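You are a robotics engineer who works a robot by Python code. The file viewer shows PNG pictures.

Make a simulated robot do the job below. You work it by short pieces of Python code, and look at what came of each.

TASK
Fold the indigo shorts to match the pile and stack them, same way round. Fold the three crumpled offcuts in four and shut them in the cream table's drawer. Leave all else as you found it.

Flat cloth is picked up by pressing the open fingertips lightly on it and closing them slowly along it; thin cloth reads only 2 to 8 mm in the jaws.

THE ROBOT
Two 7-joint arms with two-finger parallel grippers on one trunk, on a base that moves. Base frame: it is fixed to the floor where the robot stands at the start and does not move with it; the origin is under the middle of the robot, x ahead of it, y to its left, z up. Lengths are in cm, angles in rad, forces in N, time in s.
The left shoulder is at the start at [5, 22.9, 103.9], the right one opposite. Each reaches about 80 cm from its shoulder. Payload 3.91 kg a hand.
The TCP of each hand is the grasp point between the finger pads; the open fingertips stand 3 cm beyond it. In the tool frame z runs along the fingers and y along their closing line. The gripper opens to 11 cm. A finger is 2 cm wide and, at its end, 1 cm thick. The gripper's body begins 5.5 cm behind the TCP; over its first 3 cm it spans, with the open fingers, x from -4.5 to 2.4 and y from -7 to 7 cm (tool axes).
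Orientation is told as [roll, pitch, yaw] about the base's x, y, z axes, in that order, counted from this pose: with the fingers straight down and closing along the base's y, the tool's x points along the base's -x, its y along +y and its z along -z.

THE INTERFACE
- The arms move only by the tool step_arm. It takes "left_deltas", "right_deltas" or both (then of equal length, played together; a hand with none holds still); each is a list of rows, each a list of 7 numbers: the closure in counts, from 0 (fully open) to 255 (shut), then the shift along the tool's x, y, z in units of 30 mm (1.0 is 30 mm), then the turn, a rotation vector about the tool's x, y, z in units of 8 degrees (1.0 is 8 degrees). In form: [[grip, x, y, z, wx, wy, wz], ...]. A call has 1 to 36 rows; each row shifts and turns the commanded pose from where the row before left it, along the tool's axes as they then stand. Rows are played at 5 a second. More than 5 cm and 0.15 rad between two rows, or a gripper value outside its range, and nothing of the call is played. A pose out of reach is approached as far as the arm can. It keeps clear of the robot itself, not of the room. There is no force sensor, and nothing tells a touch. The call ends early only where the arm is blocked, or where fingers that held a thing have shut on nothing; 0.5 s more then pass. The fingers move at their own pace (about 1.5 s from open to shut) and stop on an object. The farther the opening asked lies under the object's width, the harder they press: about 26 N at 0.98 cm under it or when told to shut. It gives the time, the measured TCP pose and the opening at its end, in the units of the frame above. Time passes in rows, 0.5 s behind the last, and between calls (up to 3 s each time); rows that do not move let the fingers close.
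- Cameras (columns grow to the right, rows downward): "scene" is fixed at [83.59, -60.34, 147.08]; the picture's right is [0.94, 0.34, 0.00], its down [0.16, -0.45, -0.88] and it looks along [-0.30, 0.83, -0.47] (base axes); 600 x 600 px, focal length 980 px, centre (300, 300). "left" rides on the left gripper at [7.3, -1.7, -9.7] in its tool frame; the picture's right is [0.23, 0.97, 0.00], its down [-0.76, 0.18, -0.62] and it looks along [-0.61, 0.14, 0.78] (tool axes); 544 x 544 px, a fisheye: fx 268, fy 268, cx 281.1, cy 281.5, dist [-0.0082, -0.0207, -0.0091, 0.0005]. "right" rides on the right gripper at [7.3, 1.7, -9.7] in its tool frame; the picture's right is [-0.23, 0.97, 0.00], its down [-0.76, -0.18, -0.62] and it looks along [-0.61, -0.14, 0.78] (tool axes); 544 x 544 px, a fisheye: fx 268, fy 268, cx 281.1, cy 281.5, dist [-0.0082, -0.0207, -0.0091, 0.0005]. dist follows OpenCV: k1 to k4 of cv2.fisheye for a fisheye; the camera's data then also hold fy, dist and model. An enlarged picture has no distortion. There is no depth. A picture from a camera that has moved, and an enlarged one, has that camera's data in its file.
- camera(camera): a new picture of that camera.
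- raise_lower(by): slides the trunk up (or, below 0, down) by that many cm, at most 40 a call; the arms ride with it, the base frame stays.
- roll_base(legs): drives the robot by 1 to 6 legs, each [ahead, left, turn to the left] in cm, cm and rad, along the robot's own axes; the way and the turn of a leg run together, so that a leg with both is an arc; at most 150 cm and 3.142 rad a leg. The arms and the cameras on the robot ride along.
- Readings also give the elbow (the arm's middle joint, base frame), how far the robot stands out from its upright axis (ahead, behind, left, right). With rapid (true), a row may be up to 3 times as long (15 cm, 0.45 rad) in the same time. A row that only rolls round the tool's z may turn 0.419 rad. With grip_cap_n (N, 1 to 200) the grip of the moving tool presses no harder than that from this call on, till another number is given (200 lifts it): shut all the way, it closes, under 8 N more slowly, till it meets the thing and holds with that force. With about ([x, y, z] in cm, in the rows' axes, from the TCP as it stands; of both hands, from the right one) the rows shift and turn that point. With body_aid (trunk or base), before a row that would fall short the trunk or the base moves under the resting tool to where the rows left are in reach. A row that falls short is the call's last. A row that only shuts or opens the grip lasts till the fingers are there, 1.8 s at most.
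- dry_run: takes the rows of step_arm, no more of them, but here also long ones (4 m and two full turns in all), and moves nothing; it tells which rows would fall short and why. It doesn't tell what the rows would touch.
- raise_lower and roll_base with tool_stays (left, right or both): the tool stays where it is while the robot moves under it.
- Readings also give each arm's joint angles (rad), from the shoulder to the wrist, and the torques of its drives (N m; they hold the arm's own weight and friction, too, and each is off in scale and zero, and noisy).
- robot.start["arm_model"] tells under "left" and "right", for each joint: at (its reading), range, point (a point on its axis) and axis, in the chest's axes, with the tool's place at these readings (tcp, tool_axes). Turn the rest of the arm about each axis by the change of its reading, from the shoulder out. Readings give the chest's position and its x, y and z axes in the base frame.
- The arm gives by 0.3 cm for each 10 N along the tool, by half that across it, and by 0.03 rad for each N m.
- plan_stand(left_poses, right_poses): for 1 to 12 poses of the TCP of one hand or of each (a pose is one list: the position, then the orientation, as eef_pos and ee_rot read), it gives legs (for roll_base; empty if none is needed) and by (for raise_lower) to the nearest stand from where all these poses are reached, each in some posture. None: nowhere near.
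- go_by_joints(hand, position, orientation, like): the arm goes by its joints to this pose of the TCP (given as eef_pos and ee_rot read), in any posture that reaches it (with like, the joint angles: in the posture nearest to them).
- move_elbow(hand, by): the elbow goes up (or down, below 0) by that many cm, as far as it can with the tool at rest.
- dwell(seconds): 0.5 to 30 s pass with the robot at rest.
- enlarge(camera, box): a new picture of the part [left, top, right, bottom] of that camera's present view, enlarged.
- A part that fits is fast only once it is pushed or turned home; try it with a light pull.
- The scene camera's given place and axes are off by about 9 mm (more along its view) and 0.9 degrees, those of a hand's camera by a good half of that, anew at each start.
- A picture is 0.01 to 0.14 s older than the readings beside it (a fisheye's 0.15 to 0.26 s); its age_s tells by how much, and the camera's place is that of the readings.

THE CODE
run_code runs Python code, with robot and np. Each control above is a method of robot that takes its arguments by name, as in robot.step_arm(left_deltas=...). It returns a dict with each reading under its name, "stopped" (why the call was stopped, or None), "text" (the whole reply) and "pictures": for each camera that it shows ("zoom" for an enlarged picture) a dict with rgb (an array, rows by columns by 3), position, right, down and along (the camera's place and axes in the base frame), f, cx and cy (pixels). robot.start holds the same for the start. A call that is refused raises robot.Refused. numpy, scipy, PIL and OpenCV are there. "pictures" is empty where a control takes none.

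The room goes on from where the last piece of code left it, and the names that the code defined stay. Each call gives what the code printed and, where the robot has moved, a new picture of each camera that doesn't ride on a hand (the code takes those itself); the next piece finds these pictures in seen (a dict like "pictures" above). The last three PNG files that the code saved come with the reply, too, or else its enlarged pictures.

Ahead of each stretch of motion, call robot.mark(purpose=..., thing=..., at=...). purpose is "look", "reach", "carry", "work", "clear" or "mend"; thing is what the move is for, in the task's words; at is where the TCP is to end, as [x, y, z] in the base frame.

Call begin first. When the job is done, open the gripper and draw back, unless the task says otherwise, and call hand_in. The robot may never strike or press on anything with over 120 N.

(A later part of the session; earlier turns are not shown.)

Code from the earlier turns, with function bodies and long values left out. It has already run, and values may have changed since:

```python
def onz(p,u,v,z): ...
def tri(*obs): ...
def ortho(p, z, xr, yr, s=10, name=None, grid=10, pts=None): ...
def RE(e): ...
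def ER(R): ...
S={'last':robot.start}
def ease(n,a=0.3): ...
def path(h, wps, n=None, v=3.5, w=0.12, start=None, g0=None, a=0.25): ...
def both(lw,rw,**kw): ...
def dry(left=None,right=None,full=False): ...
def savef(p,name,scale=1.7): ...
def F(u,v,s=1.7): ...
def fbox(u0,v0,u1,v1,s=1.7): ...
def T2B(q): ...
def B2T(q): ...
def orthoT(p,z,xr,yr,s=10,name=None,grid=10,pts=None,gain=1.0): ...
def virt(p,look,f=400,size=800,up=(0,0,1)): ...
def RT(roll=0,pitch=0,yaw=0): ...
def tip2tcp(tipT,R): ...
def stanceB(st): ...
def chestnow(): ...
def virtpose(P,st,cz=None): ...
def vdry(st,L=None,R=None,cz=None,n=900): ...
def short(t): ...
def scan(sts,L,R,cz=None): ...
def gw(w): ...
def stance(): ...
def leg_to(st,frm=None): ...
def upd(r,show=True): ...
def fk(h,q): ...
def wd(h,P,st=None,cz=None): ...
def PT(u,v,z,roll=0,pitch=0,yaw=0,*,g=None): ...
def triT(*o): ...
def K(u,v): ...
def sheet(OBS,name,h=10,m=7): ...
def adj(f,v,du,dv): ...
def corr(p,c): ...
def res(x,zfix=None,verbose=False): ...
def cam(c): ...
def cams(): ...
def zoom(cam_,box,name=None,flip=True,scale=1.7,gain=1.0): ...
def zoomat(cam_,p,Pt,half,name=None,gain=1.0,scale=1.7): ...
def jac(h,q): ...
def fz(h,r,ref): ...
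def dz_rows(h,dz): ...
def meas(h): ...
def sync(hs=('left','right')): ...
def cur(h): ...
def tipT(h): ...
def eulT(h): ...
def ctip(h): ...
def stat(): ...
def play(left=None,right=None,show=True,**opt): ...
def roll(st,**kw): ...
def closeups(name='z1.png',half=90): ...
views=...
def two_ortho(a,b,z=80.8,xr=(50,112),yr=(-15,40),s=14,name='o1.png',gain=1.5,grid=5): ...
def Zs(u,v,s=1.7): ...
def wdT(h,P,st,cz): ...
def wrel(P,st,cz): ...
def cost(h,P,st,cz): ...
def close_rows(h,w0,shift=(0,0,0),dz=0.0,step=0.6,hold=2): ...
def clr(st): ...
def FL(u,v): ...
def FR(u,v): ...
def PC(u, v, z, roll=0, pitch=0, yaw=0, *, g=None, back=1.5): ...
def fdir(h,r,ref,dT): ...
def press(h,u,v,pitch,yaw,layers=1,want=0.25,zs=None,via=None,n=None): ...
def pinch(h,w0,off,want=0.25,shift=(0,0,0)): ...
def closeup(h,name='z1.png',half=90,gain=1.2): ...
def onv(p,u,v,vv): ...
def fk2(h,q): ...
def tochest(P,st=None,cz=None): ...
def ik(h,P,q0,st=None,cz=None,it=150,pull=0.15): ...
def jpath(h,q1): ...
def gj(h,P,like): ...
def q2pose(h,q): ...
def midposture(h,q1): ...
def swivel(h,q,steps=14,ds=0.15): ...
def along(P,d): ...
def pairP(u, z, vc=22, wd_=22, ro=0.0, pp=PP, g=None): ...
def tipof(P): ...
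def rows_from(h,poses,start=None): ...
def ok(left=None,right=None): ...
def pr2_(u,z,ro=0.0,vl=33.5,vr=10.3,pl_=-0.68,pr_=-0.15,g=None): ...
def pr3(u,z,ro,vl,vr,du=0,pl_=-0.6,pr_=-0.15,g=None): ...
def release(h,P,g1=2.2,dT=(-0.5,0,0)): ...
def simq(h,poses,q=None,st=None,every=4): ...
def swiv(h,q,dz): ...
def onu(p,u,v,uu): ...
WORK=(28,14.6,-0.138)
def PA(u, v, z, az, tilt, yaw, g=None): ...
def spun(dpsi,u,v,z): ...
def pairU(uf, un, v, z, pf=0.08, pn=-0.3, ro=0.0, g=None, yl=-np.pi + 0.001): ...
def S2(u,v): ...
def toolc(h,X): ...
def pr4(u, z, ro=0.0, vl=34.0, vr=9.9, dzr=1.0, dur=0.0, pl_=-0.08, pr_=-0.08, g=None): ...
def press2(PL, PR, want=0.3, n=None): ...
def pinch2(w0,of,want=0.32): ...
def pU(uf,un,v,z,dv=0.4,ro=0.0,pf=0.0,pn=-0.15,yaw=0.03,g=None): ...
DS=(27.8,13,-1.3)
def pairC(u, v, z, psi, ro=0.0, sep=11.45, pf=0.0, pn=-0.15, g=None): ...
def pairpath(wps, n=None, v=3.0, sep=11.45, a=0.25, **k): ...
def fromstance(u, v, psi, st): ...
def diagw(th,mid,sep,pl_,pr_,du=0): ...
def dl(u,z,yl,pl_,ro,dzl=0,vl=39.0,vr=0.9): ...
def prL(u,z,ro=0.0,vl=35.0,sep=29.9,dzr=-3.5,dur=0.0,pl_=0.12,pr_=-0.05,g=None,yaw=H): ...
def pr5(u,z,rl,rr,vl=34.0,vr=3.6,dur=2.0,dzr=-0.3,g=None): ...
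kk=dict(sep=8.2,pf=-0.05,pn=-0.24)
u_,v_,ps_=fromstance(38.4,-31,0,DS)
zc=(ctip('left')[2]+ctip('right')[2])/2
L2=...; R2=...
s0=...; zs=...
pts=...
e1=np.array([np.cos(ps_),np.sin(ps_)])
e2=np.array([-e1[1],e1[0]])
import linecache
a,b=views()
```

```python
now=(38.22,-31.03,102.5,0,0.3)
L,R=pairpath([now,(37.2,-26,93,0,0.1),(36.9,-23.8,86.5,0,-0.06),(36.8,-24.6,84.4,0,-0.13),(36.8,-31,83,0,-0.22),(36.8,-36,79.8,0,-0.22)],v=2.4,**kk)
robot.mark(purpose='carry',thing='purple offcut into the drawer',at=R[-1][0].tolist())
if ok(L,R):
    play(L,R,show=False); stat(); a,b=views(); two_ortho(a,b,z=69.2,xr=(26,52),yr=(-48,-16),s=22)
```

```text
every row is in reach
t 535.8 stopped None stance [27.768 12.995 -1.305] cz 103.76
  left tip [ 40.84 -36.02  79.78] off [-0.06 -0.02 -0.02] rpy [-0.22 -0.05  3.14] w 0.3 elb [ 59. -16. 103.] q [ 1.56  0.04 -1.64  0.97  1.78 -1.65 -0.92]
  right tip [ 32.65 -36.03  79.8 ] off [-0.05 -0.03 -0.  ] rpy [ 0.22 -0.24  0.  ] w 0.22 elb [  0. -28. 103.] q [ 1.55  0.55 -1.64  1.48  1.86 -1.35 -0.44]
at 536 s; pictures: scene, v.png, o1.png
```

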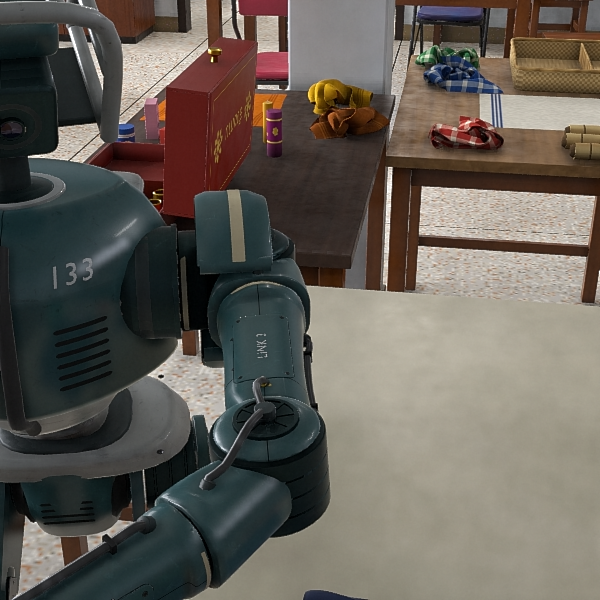

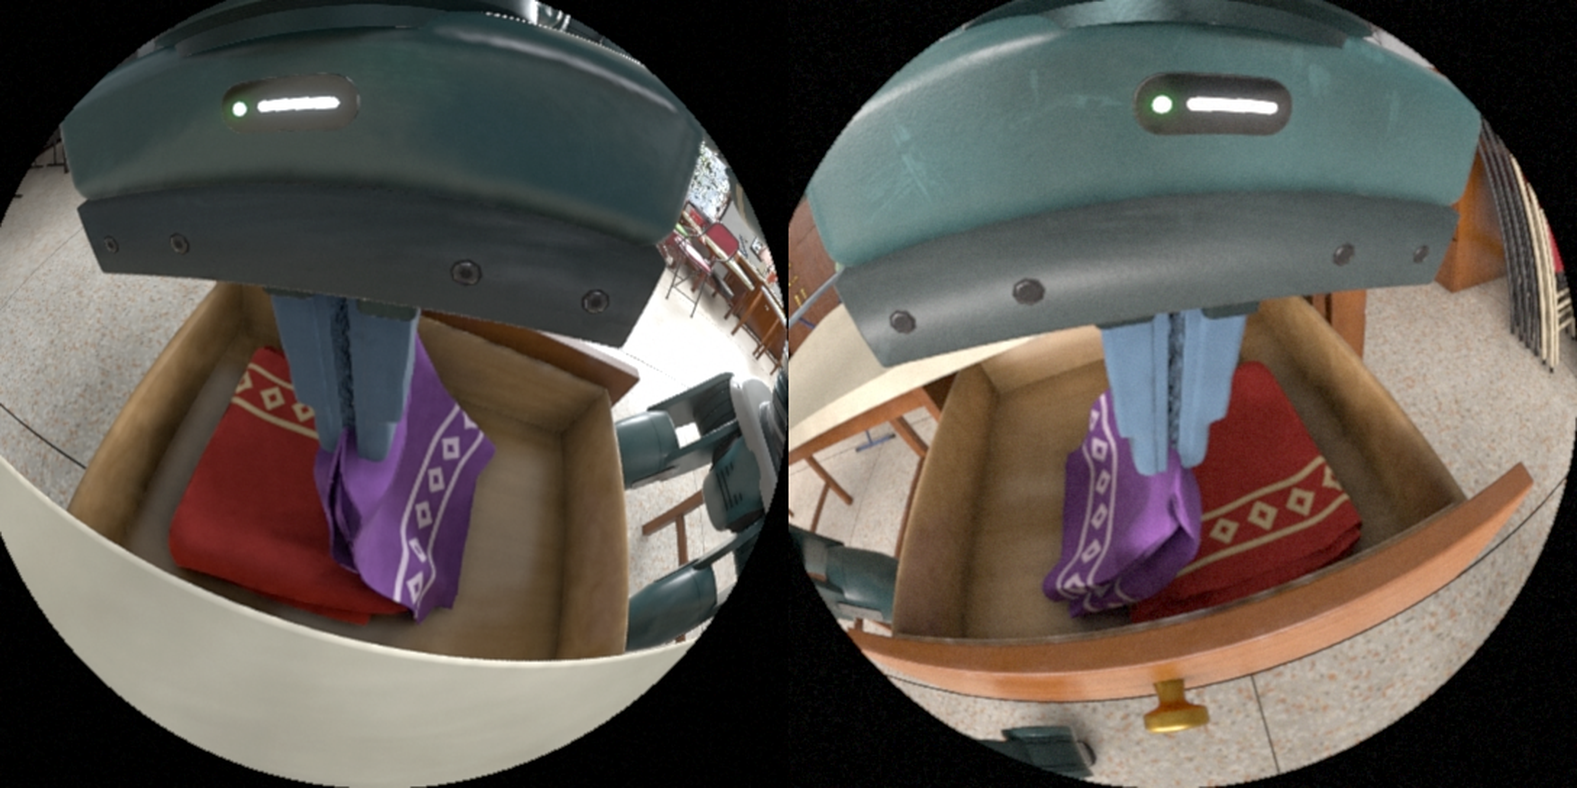

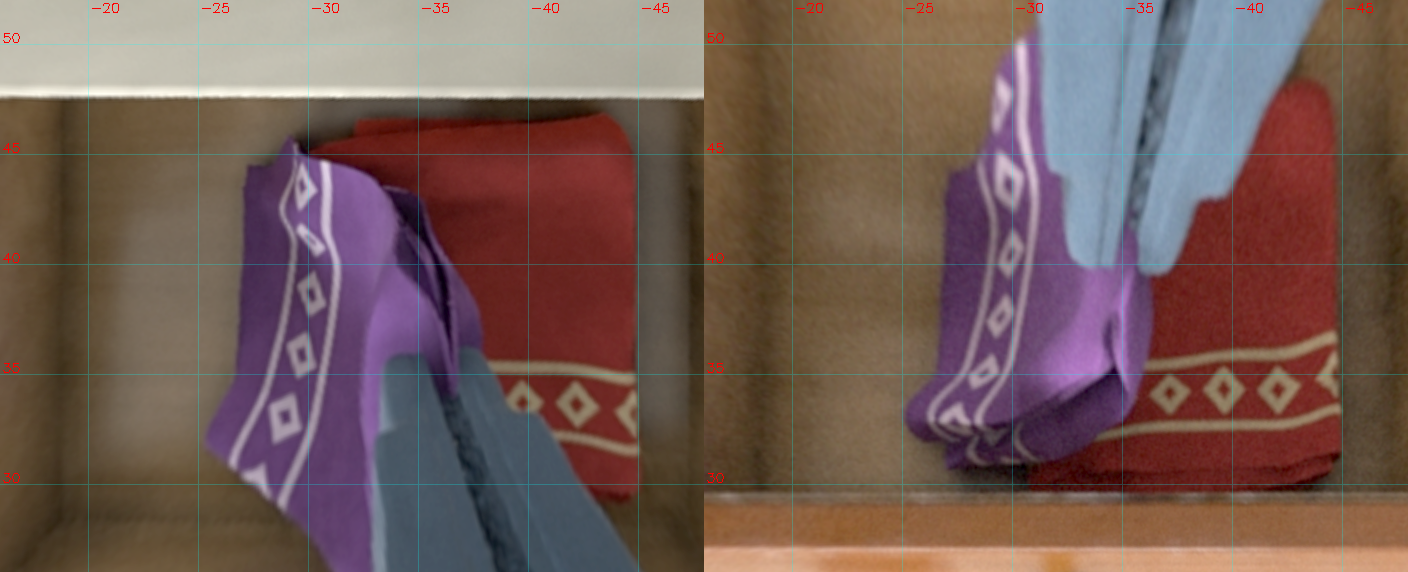

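```python
c=FL(385,540); zl=zoom('left',[c[0]-70,c[1]-70,c[0]+70,c[1]+70],'z1.png',gain=1.7)
c=FR(1125,555); zr=zoom('right',[c[0]-65,c[1]-65,c[0]+65,c[1]+65],'z2.png',gain=1.7)
```

```text
at 536 s; pictures: z1.png, z2.png
```

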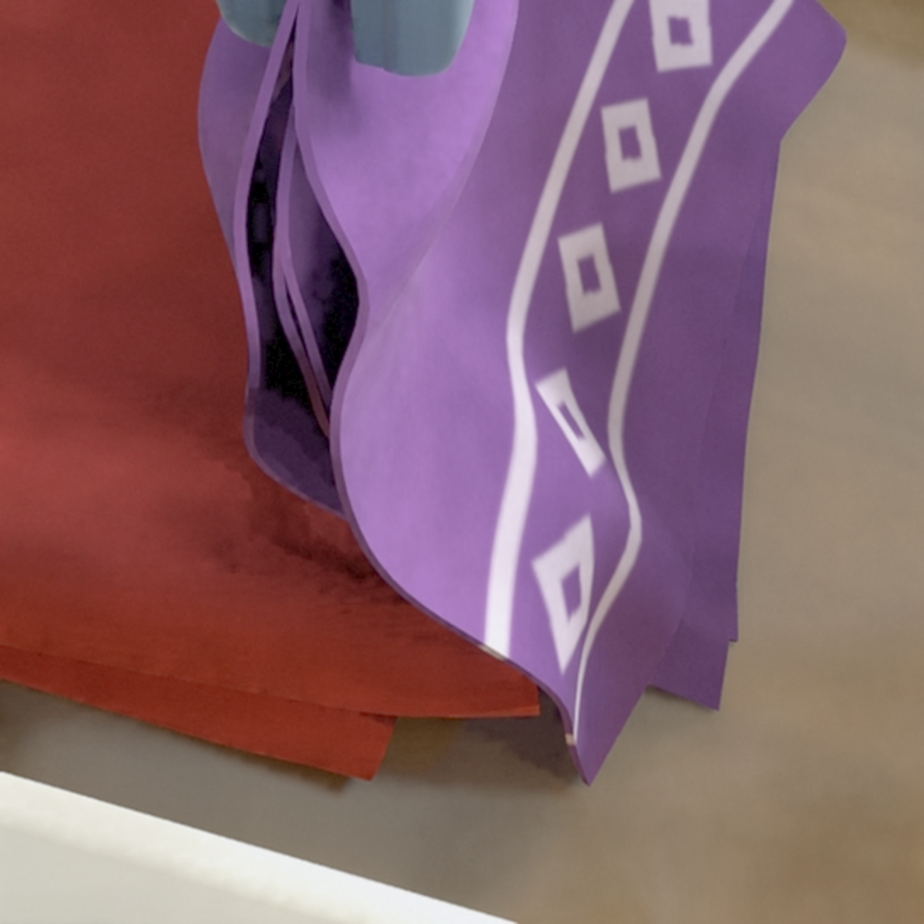

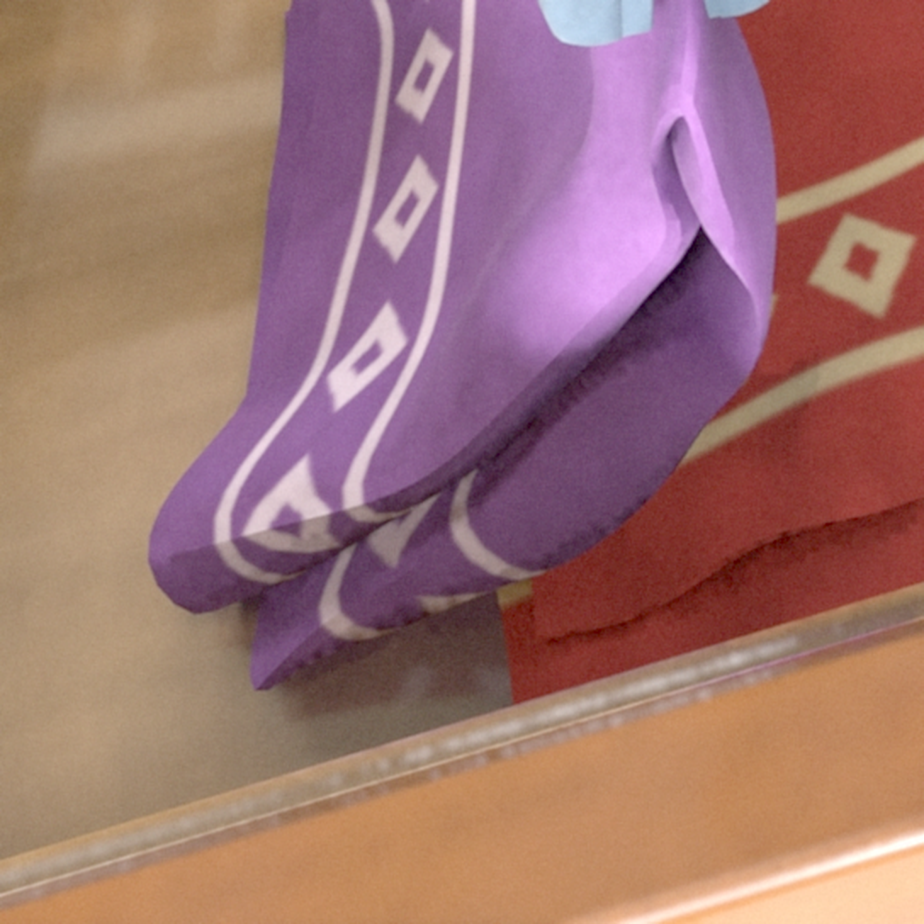

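```python
now=(36.8,-36,79.8,0,-0.22)
L,R=pairpath([now,(36.9,-39.8,75.2,0,-0.15),(37,-42.0,71.3,0,-0.05)],v=1.8,**kk)
rel=[((37,-42.3,71.35,0,-0.05),1.3),((37,-42.8,71.6,0,-0.04),2.0),((37,-43.5,72.3,0,-0.02),2.2),((37,-44.3,73.6,0,0.0),2.2)]
X=[pairC(*w,g=gw(g_),**kk) for w,g_ in rel]; L2=[x[0] for x in X]; R2=[x[1] for x in X]
L3=path('left',[PT(41.5,-43.6,79,0.03,-0.02,-np.pi+0.001),PT(45,-38,90,0,0.1,-2.9,g=gw(3.2))],start=L2[-1][:2],g0=L2[-1][2],n=11)
R3=path('right',[PT(32.6,-43.6,79,0,-0.2,0),PT(33,-37,88,0,0,0,g=gw(3.2))],start=R2[-1][:2],g0=R2[-1][2],n=11)
robot.mark(purpose='carry',thing='purple offcut into the drawer',at=R[-1][0].tolist())
if ok(L+L2+L3,R+R2+R3):
    play(L,R,show=False)
    if not S['last']['stopped']:
        robot.mark(purpose='clear',thing='purple offcut in the drawer',at=[float(x) for x in R3[-1][0]])
        play(L2+L3,R2+R3); a,b=views()
        zr=zoomat('right',b,[38,-36,70],85,'z1.png',gain=1.5)
        orthoT([b,zr],70,(26,52),(-50,-20),s=30,name='o1.png',grid=5,gain=1.5)
```

```text
every row is in reach
t 541.3 stopped None stance [27.793 13.021 -1.305] cz 103.66
  left tip [ 45.04 -37.94  90.01] off [0.04 0.06 0.01] rpy [ 0.   0.1 -2.9] w 3.03 elb [ 61. -15. 110.] q [ 1.78  0.13 -1.66  1.11  1.73 -1.7  -0.62]
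  right tip [ 32.95 -36.96  88.06] off [-0.05  0.04  0.06] rpy [-0. -0. -0.] w 3.18 elb [  4. -28. 110.] q [ 1.79  0.42 -1.68  1.5   1.77 -1.56 -0.23]
at 541 s; pictures: scene, v.png, z1.png, o1.png
```

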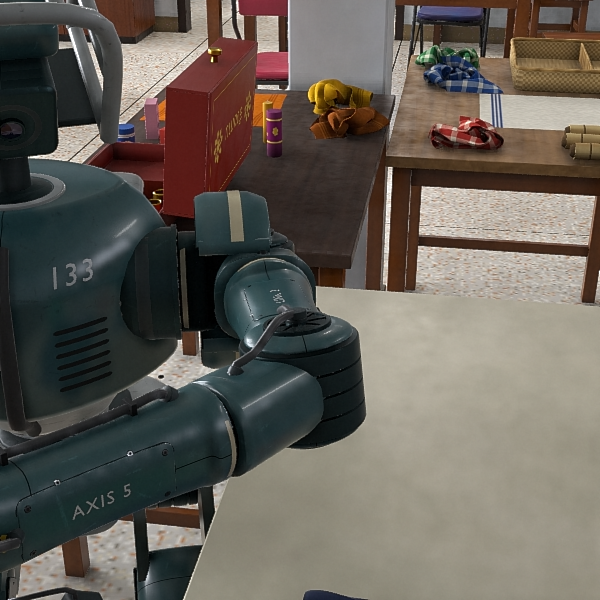

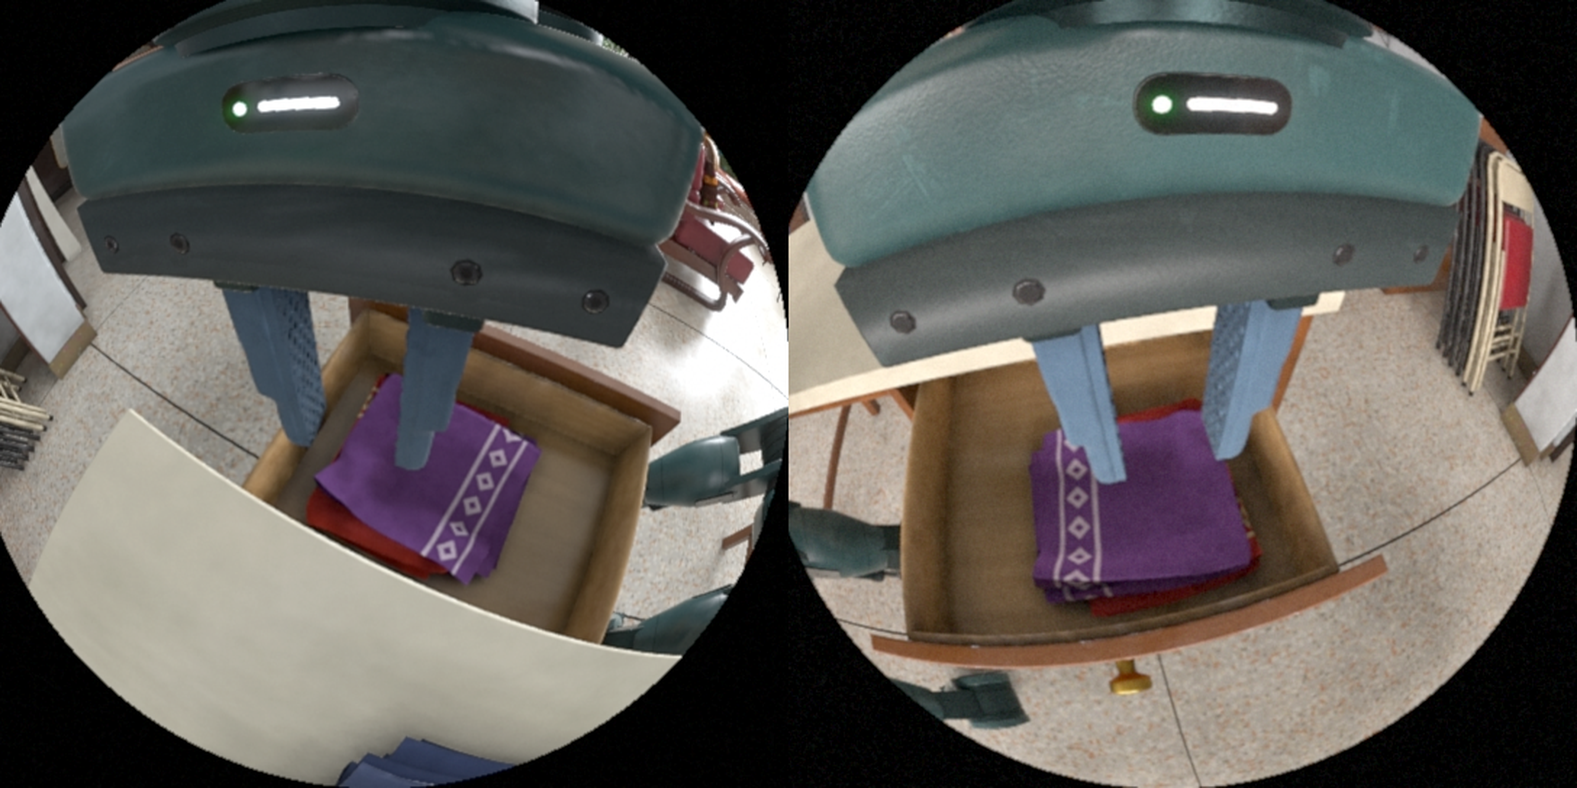

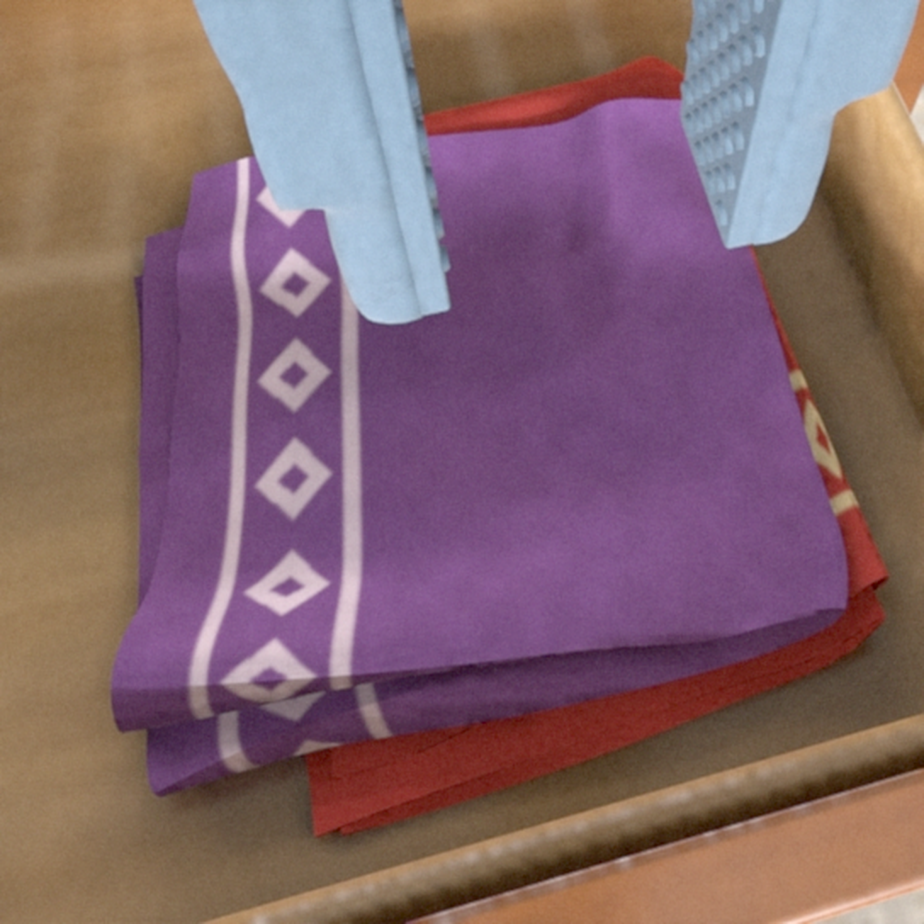

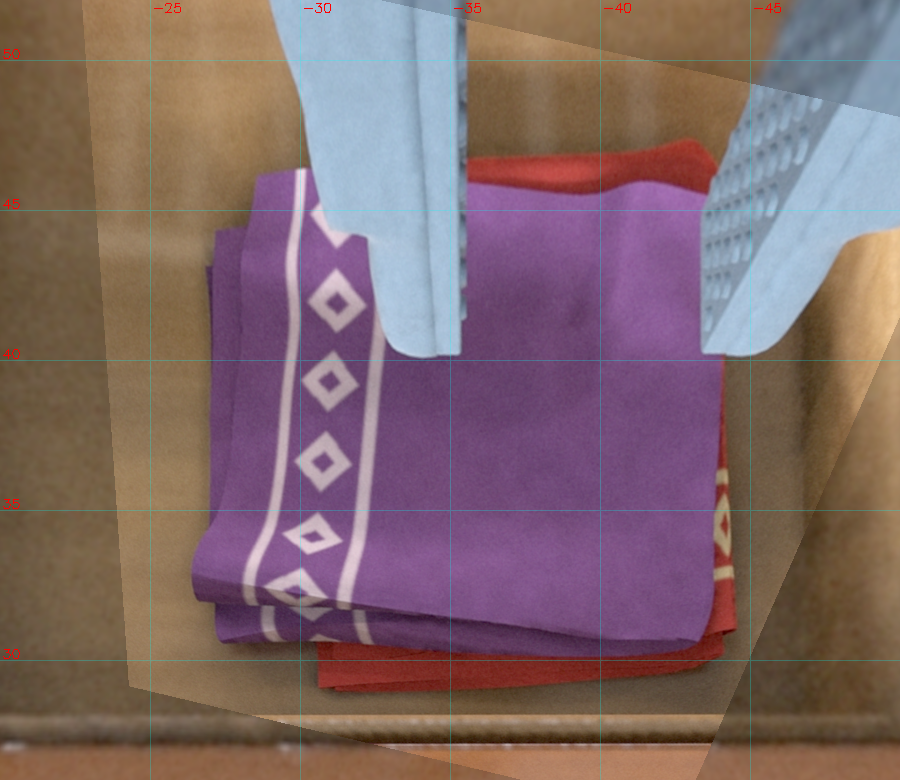

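```python
zl=zoomat('left',a,[38,-36,70],95,'z1.png',gain=1.5)
zrP=zr
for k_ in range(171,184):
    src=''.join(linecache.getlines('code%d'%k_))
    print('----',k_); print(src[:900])
```

```text
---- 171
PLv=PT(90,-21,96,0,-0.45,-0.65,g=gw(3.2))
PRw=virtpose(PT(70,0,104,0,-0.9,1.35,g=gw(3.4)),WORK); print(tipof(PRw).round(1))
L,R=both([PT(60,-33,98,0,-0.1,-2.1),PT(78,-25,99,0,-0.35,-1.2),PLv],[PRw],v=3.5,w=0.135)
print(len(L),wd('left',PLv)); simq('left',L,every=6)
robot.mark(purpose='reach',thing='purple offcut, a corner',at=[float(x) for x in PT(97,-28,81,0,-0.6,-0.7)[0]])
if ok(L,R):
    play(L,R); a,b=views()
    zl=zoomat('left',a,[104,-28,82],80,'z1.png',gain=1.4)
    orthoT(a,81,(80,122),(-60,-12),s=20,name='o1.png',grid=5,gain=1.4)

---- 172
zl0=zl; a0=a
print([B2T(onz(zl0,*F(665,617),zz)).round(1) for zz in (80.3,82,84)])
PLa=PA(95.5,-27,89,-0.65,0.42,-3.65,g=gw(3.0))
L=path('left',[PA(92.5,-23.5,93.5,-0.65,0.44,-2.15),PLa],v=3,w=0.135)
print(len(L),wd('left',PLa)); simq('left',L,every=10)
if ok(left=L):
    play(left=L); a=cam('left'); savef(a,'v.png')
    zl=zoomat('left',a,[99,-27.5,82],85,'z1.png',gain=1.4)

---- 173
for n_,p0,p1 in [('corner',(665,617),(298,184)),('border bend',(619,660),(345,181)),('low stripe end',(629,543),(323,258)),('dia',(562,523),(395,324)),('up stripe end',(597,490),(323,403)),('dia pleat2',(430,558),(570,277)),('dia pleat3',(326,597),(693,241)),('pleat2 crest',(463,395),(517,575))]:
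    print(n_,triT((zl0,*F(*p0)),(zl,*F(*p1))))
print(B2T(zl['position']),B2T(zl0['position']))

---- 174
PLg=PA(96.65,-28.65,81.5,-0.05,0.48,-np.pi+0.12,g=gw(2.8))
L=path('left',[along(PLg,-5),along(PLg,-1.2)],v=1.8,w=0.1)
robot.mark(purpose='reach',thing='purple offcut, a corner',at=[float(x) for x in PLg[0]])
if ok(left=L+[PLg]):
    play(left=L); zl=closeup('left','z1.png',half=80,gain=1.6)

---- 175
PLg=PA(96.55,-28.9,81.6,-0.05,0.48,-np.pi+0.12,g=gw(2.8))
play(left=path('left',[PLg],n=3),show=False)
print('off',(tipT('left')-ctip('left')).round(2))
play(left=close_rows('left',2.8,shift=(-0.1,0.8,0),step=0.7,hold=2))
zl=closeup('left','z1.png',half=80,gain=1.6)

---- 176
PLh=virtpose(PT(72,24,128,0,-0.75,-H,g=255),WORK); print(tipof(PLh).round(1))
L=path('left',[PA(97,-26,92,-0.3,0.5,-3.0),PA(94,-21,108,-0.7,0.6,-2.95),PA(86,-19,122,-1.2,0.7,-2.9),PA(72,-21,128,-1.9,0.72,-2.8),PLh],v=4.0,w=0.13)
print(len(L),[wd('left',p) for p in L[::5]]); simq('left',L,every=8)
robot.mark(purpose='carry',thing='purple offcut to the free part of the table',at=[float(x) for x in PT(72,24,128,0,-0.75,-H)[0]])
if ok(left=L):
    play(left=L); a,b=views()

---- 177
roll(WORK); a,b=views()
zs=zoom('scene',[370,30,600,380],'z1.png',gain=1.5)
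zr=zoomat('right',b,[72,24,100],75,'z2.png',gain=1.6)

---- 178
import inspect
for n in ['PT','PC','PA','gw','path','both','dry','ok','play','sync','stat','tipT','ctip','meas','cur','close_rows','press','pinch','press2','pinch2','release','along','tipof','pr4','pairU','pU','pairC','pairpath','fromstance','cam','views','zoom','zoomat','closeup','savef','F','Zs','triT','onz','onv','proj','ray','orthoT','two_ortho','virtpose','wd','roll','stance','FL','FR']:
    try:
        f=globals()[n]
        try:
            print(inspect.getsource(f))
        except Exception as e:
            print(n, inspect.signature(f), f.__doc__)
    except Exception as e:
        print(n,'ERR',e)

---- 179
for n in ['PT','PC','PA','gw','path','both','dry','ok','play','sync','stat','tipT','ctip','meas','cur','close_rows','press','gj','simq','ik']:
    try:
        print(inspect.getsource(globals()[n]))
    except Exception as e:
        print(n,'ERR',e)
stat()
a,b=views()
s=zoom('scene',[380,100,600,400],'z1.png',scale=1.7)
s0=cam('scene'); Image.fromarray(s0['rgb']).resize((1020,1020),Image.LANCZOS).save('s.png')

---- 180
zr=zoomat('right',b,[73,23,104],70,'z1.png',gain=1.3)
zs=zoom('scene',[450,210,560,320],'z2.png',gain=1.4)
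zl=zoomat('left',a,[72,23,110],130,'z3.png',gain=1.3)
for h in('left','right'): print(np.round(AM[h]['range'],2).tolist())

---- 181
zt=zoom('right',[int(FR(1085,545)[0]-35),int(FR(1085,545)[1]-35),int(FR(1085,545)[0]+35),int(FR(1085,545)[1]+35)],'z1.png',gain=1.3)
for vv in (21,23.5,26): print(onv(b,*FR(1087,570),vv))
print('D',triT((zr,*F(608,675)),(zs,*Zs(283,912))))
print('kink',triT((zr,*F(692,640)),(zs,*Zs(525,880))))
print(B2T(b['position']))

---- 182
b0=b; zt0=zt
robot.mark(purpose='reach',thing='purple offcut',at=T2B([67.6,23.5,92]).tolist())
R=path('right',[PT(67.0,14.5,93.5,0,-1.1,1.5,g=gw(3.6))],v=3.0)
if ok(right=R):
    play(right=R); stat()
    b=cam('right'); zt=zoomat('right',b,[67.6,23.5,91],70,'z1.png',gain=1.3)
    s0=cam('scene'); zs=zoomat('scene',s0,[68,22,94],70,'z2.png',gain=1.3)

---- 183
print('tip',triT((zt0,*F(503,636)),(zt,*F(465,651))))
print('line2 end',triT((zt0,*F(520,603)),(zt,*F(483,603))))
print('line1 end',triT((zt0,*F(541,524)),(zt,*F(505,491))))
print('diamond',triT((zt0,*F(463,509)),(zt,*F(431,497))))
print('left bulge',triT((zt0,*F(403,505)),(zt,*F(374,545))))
at 541 s; pictures: z1.png
```

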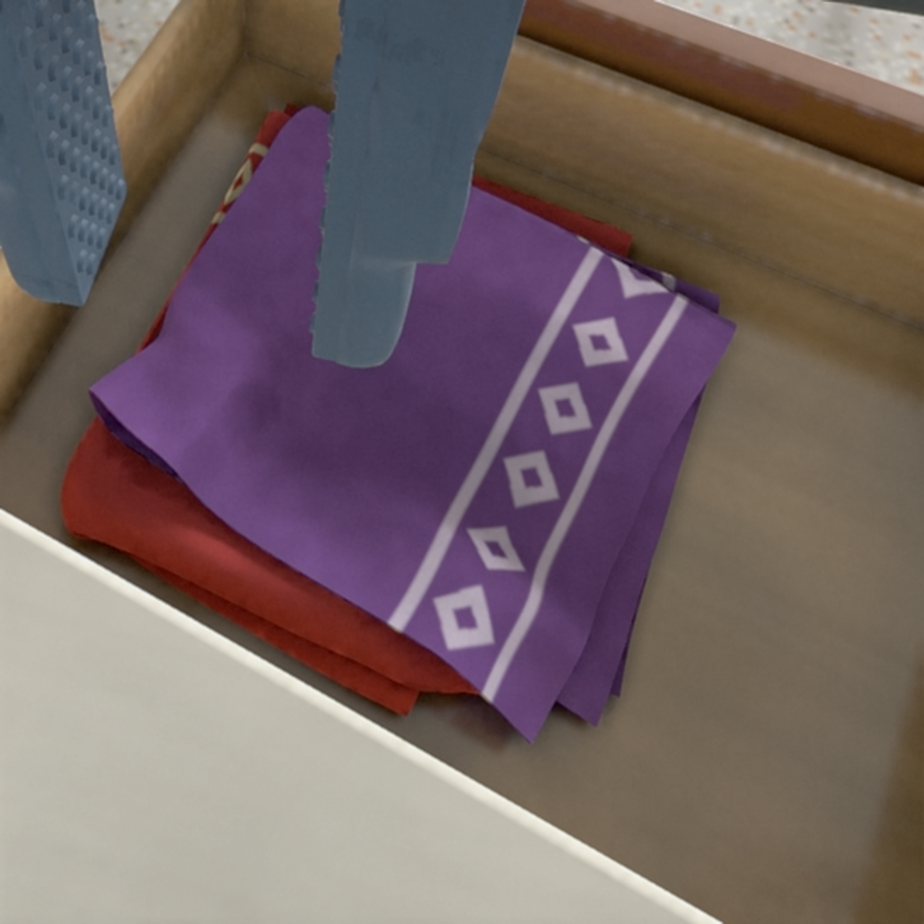

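```python
for n_,p0,p1 in [('dia5',(600,341),(288,585)),('dia4',(566,408),(294,478)),('dia3',(530,478),(295,374)),('dia2',(496,549),(294,284)),('loop corner',(735,325),(113,700)),('fold far',(90,391),(690,100)),('fold near',(310,107),(845,605))]:
    print(n_,triT((zl,*F(*p0)),(zrP,*F(*p1))))
PLv=PT(90,-29,97,0,-0.45,-0.8,g=gw(3.2))
PRw=virtpose(PT(70,0,104,0,-0.9,1.35,g=gw(3.4)),WORK); print(tipof(PRw).round(1))
L,R=both([PT(60,-35,98,0,-0.1,-2.1),PT(78,-31,99,0,-0.35,-1.3),PLv],[PRw],v=3.5,w=0.135)
print(len(L),wd('left',PLv)); simq('left',L,every=6); ok(L,R)
print([wd('left',PA(101,-37.5,81,az_,t_,0)) for az_,t_ in((-0.75,0.3),(-0.75,0.5),(-0.75,0.7),(-1.57,0.5),(0,0.5))])
```

```text
dia5 (array([ 34.08, -30.71,  70.37]), [0.21, 0.21])
dia4 (array([ 36.61, -30.98,  70.07]), [0.2, 0.2])
dia3 (array([ 39.24, -31.27,  70.19]), [0.22, 0.22])
dia2 (array([ 41.72, -31.49,  70.41]), [0.23, 0.23])
loop corner (array([ 32.31, -27.18,  71.77]), [0.24, 0.24])
fold far (array([ 43.65, -43.58,  73.03]), [0.58, 0.58])
fold near (array([ 30.54, -43.12,  71.19]), [0.15, 0.15])
[ 30.9 -31.3 104. ]
21 50.3
0 [ 1.79  0.14 -1.65  1.12  1.73 -1.7  -0.6 ] [35. 25.  7.]
6 [ 1.89  0.47 -1.6   1.26  1.81 -1.72 -0.18] [32. 35.  9.]
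12 [ 1.96  0.91 -1.63  1.46  1.67 -1.59  0.32] [24. 46.  8.]
18 [ 1.96  1.09 -1.69  1.37  1.42 -1.49  0.69] [20. 49.  6.]
20 [ 1.95  1.1  -1.7   1.34  1.39 -1.48  0.73] [20. 50.  6.]
every row is in reach
[65.3, 61.3, 57.9, 64.7, 65.0]
at 541 s; pictures: scene
```

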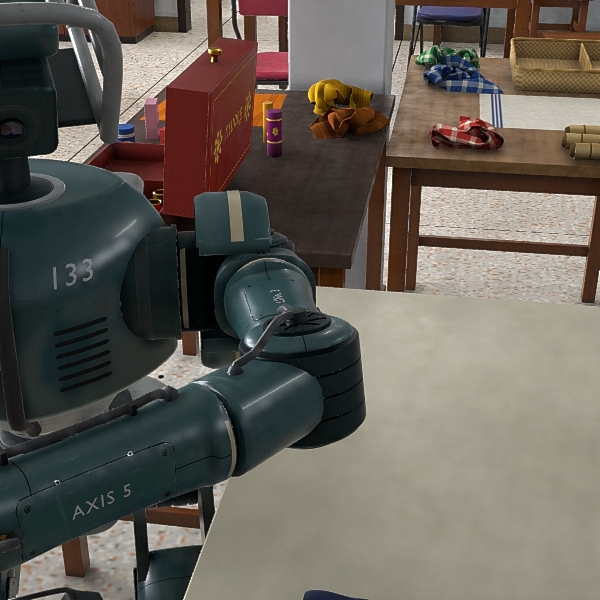

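```python
robot.mark(purpose='reach',thing='green offcut, a corner',at=[float(x) for x in PT(99,-37,82,0,-0.7,-0.8)[0]])
play(L,R); a,b=views()
zl=zoomat('left',a,[99,-45,82],75,'z1.png',gain=1.5)
orthoT([a,zl],81,(80,118),(-62,-26),s=25,name='o1.png',grid=5,gain=1.5)
```

```text
t 546.0 stopped None stance [27.792 13.011 -1.305] cz 103.62
  left tip [ 90.   -29.02  97.  ] off [-0.   -0.02 -0.  ] rpy [ 0.   -0.45 -0.8 ] w 3.03 elb [ 81.   7. 110.] q [ 1.97  1.1  -1.72  1.34  1.4  -1.48  0.73]
  right tip [ 30.82 -31.37 104.01] off [-0.04 -0.03  0.01] rpy [-0.   -0.9   0.18] w 3.48 elb [-11. -23. 106.] q [ 1.67  0.96 -1.24  1.86  2.21 -1.17 -0.55]
at 546 s; pictures: scene, v.png, z1.png, o1.png
```

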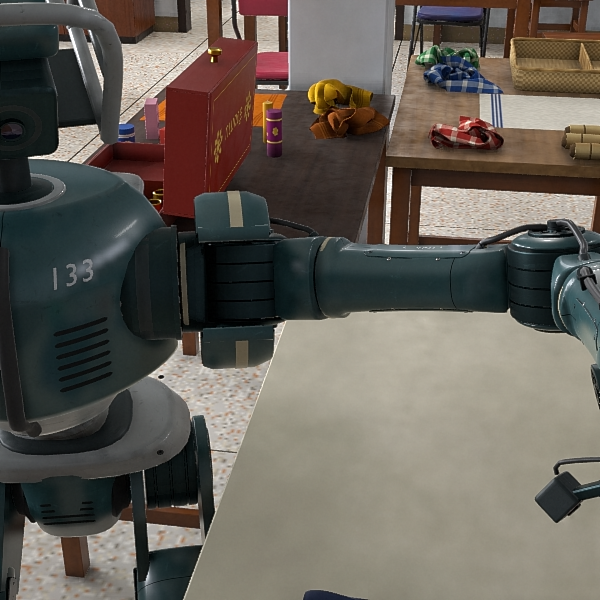

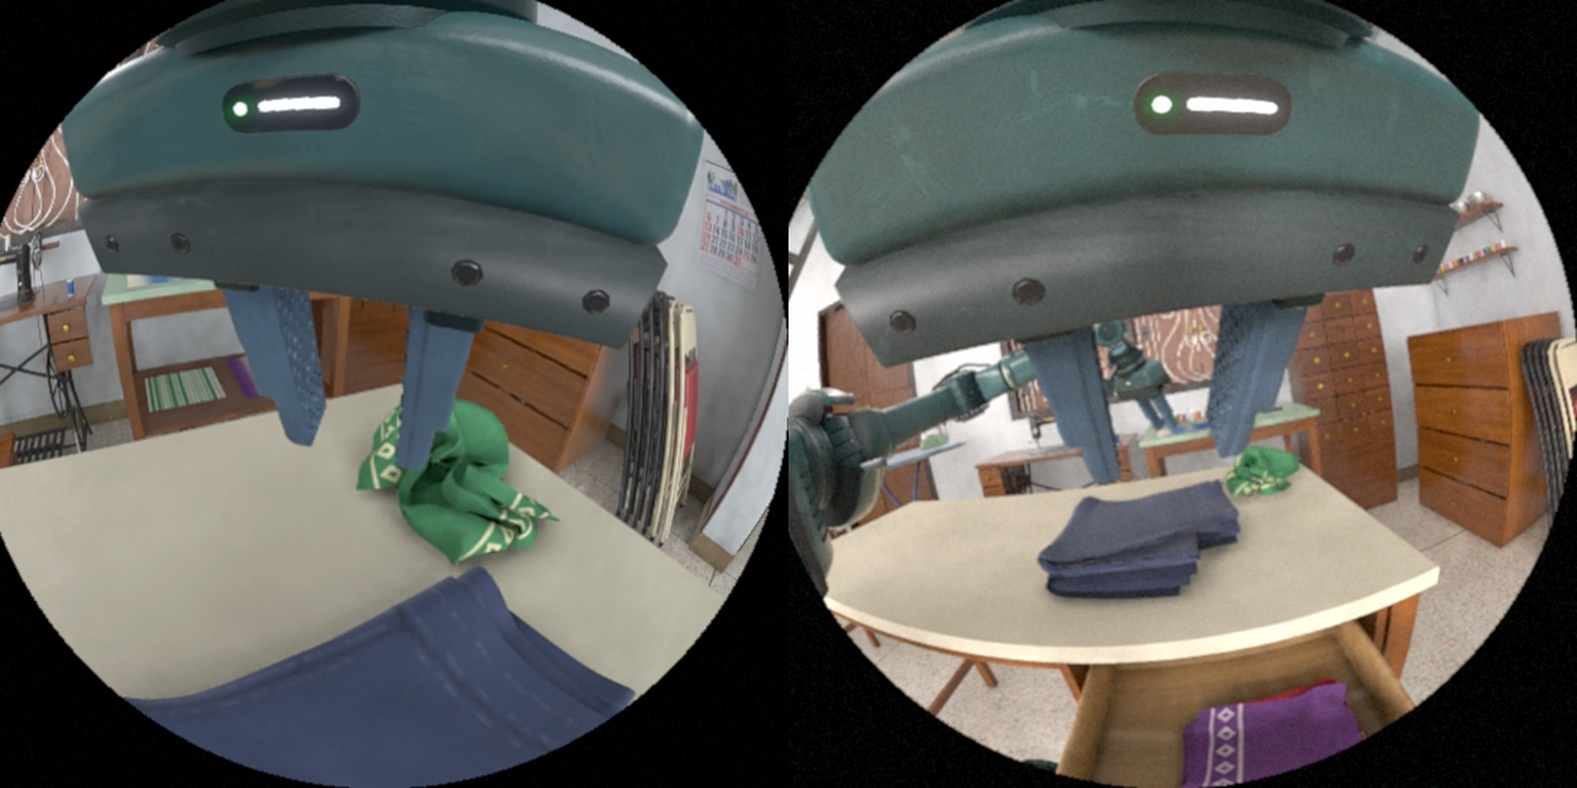

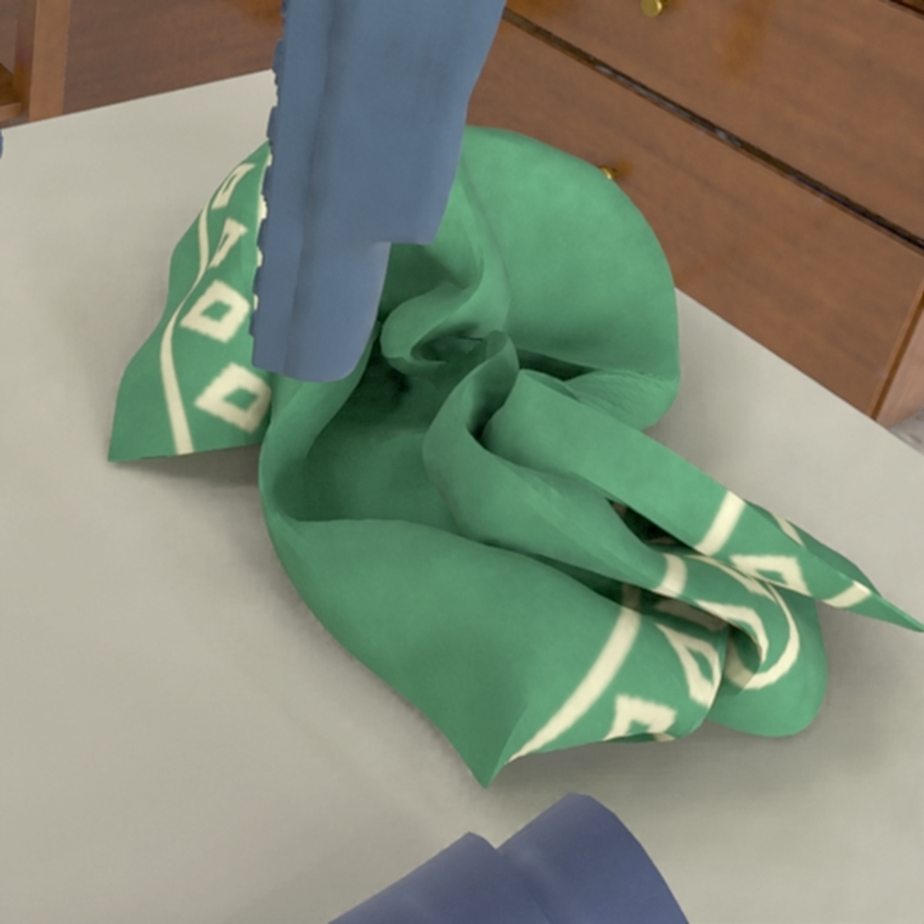

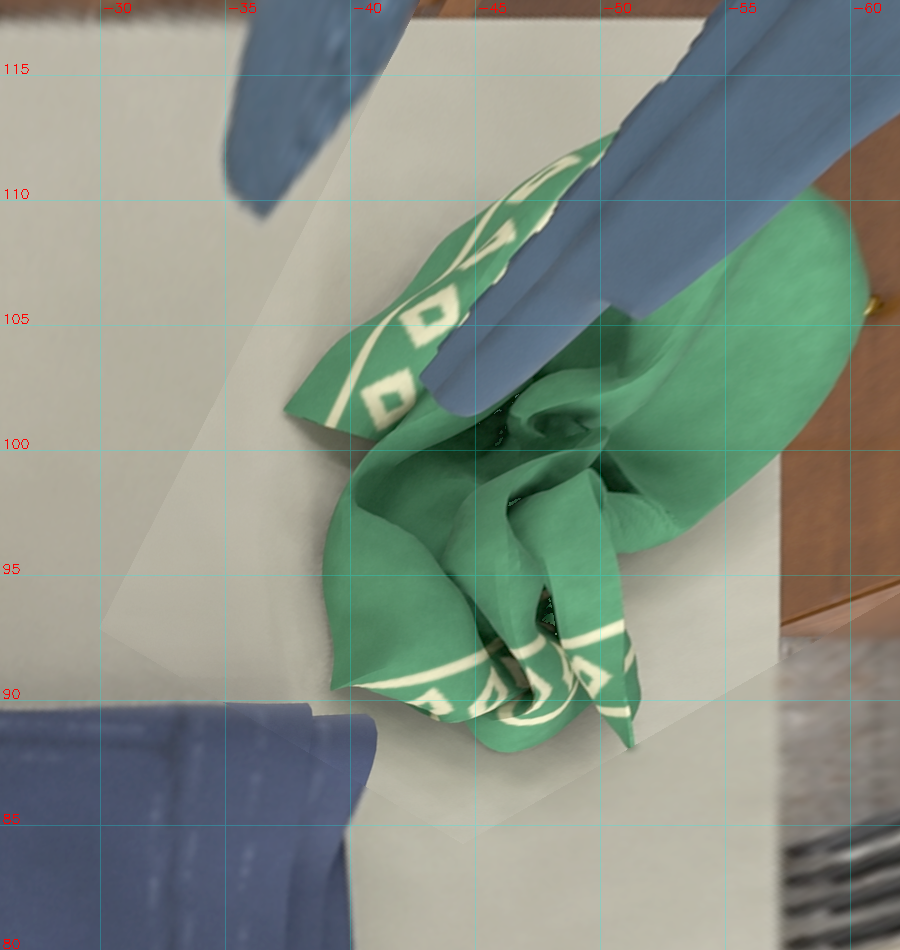

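```python
zg0=zoomat('left',a,[99,-45,82],85,'z1.png',gain=1.5)
zg1=zoomat('right',b,[97,-45,82],38,'z2.png',gain=1.5)
print(B2T(a['position']),B2T(b['position']))
```

```text
[ 80.23045039 -22.27043838 105.1868725 ] [ 16.93470819 -32.28131023 106.45136738]
at 546 s; pictures: z1.png, z2.png
```

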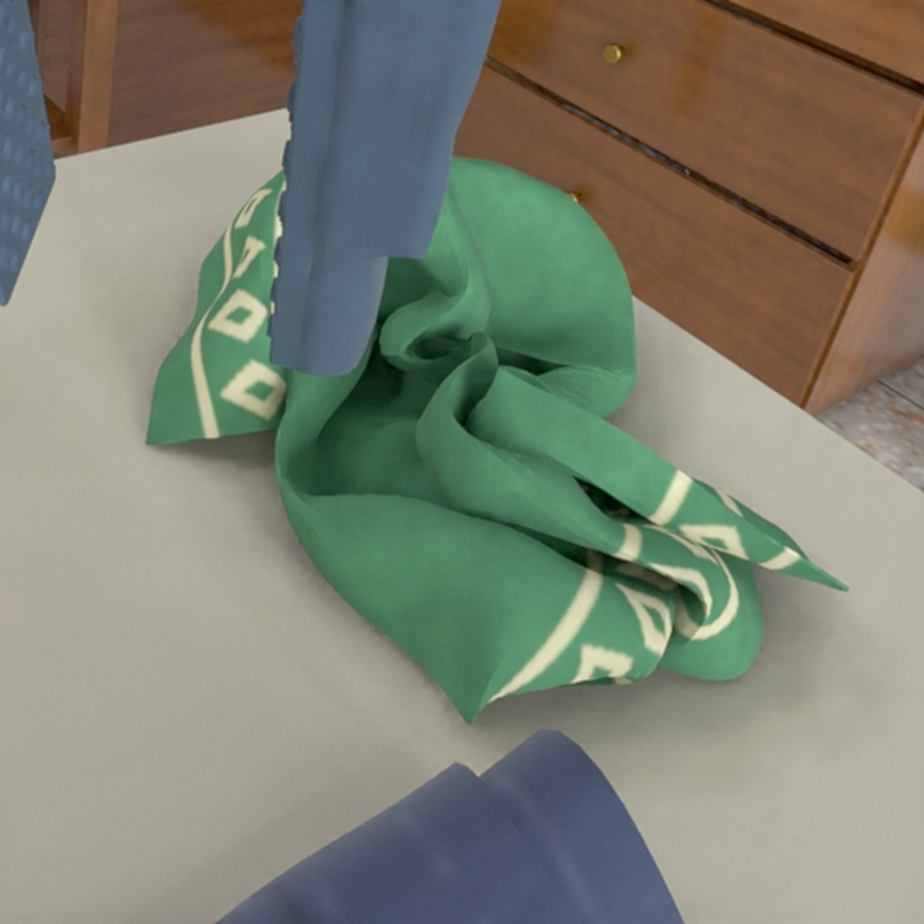

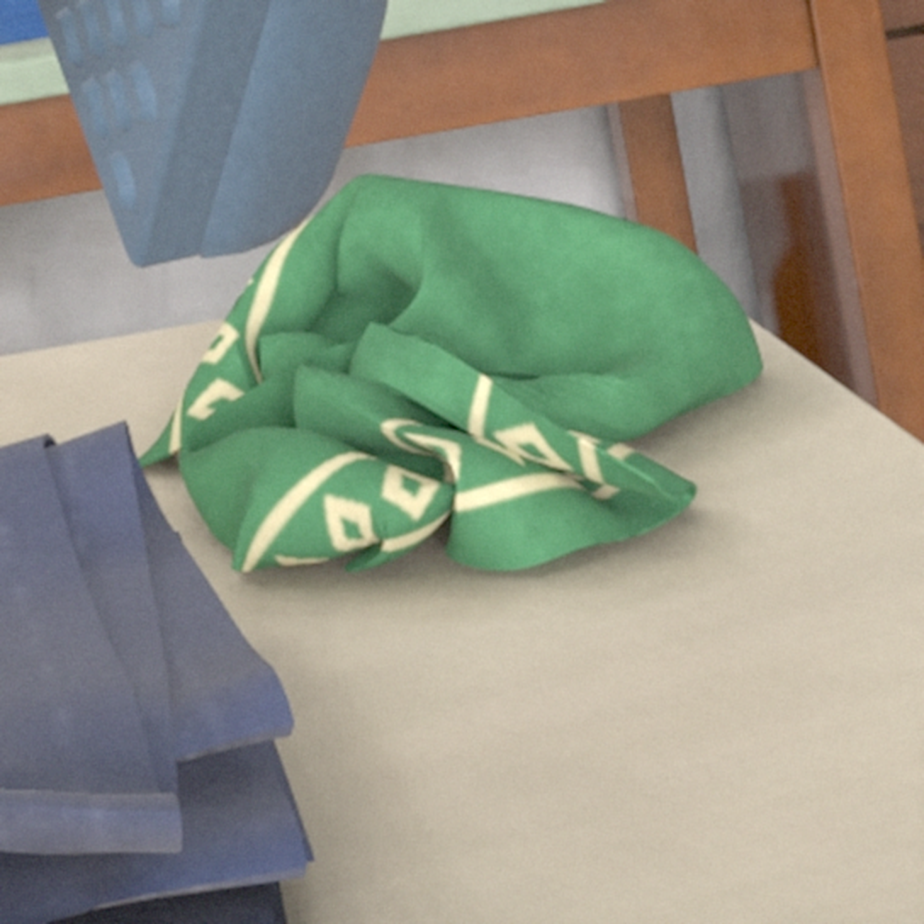

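```python
for n_,p0,p1 in [('G1',(146,444),(140,467)),('G1 stripe end',(211,437),(176,453)),('G1 dia1',(259,391),(213,400)),('G1 dia2',(240,316),(213,345)),
 ('G2',(848,589),(695,488)),('G2 stripe top',(788,552),(622,452)),('G2 stripe near',(760,567),(590,460)),('G2 dia',(715,540),(527,445)),('G2 inner stripe top',(685,473),(486,377)),('G2 inner stripe bot',(655,521),(476,433)),('G3',(472,723),(236,570))]:
    print(n_,triT((zg0,*F(*p0)),(zg1,*F(*p1))))
print(B2T(onz(zg0,*F(146,444),80.3)))
```

```text
G1 (array([101.85, -37.35,  80.58]), [0.2, 0.2])
G1 stripe end (array([100.43, -38.49,  81.36]), [0.34, 0.34])
G1 dia1 (array([100.1 , -39.77,  82.82]), [0.31, 0.31])
G1 dia2 (array([101.96, -40.22,  83.97]), [0.35, 0.35])
G2 (array([ 87.68, -49.97,  82.05]), [0.05, 0.05])
G2 stripe top (array([ 88.88, -48.63,  82.88]), [0.09, 0.09])
G2 stripe near (array([ 89.06, -47.8 ,  82.7 ]), [0.03, 0.03])
G2 dia (array([ 89.85, -46.57,  83.26]), [0.24, 0.24])
G2 inner stripe top (array([ 90.87, -46.01,  84.87]), [0.24, 0.24])
G2 inner stripe bot (array([ 90.95, -45.53,  83.43]), [0.24, 0.24])
G3 (array([ 90.19, -38.78,  81.19]), [0.33, 0.33])
[102.23578825 -37.75141515  80.3       ]
at 546 s; pictures: none, as the robot has not moved
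```

```python
stat()
print([ (k_,v_) for k_,v_ in S['last'].items() if 'stand' in k_ or 'out' in k_])
Gg=PA(89.2,-48.9,81.3,-0.9,0.38,0.93)
for hd in(-1.6,-1.7,-1.8,-1.9):
    st=(27.8,13,hd); print(hd,wd('left',Gg,st),wd('left',PLv,st),ik('left',Gg,[1.7,1.0,-1.7,0.8,1.5,-1.4,2.3],st))
print(leg_to((27.8,13,-1.8)))
```

```text
t 546.0 stopped None stance [27.792 13.011 -1.305] cz 103.62
  left tip [ 90.   -29.02  97.  ] off [-0.   -0.02 -0.  ] rpy [ 0.   -0.45 -0.8 ] w 3.03 elb [ 81.   7. 110.] q [ 1.97  1.1  -1.72  1.34  1.4  -1.48  0.73]
  right tip [ 30.82 -31.37 104.01] off [-0.04 -0.03  0.01] rpy [-0.   -0.9   0.18] w 3.48 elb [-11. -23. 106.] q [ 1.67  0.96 -1.24  1.86  2.21 -1.17 -0.55]
[("left joints allow a turn about the tool's z of", [3.665, -2.269]), ("right joints allow a turn about the tool's z of", [4.014, -2.618]), ('stands out', [59.0, 30.0, 56.0, 54.0])]
-1.6 60.1 46.0 (array([ 1.4 ,  0.84, -1.1 ,  0.49,  1.09, -1.27,  2.16]), 0.0, 0.46, array([27., 45., -3.]))
-1.7 58.7 45.1 (array([ 1.31,  1.07, -1.09,  0.7 ,  1.15, -1.28,  2.24]), 0.0, 0.66, array([21., 49., -3.]))
-1.8 57.5 44.5 (array([ 1.24,  1.27, -1.11,  0.82,  1.24, -1.26,  2.28]), 0.0, 0.72, array([15., 52., -3.]))
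-1.9 56.6 44.3 (array([ 1.16,  1.46, -1.15,  0.91,  1.36, -1.21,  2.3 ]), 0.0, 0.7, array([10., 54., -1.]))
[0.011259118352384672, 0.007877591970819981, -0.4950000000000001]
at 546 s; pictures: none, as the robot has not moved
```

```python
GS=(27.8,13,-1.76)
robot.mark(purpose='reach',thing='green offcut, a corner',at=[float(x) for x in Gg[0]])
r=roll(GS,tool_stays='left')
if not r['stopped']:
    Ppre=along(PA(89.0,-48.9,81.3,-0.9,0.38,0.93,g=gw(3.0)),-7.0)
    L=path('left',[PA(88,-38,95,-0.85,0.42,0.1),Ppre],v=3,w=0.135); print(len(L),tipof(Ppre))
    if ok(left=L):
        play(left=L,show=False); stat(); a=cam('left'); savef(a,'v.png'); zg2=zoomat('left',a,[89.5,-48,82],70,'z1.png',gain=1.5)
```

```text
t 550.2 stopped None stance [27.792 13.011 -1.751] cz 103.63
  left tip [ 90.4  -28.37  97.02] off [0. 0. 0.] rpy [ 0.   -0.45 -0.8 ] w 3.03 elb [ 80.   3. 100.] q [ 2.15  1.83 -1.55  1.63  1.14 -1.8   0.6 ]
  right tip [ 11.38 -28.33 104.02] off [0. 0. 0.] rpy [-0.01 -0.9  -0.26] w 3.48 elb [-23.  -2. 106.] q [ 1.67  0.96 -1.24  1.86  2.21 -1.17 -0.55]
17 [ 87.38602497 -46.8661361   87.80065245]
every row is in reach
t 554.0 stopped None stance [27.792 13.011 -1.751] cz 103.63
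  left tip [ 87.29 -46.91  87.81] off [-0.1  -0.05  0.01] rpy [-0.37  0.1   0.91] w 3.03 elb [ 76. -11. 106.] q [ 1.85  1.3  -1.8   1.    1.41 -1.32  2.4 ]
  right tip [ 11.38 -28.33 104.02] off [0. 0. 0.] rpy [-0.01 -0.9  -0.26] w 3.48 elb [-23.  -2. 106.] q [ 1.67  0.96 -1.24  1.86  2.21 -1.17 -0.55]
at 554 s; pictures: scene, v.png, z1.png
```

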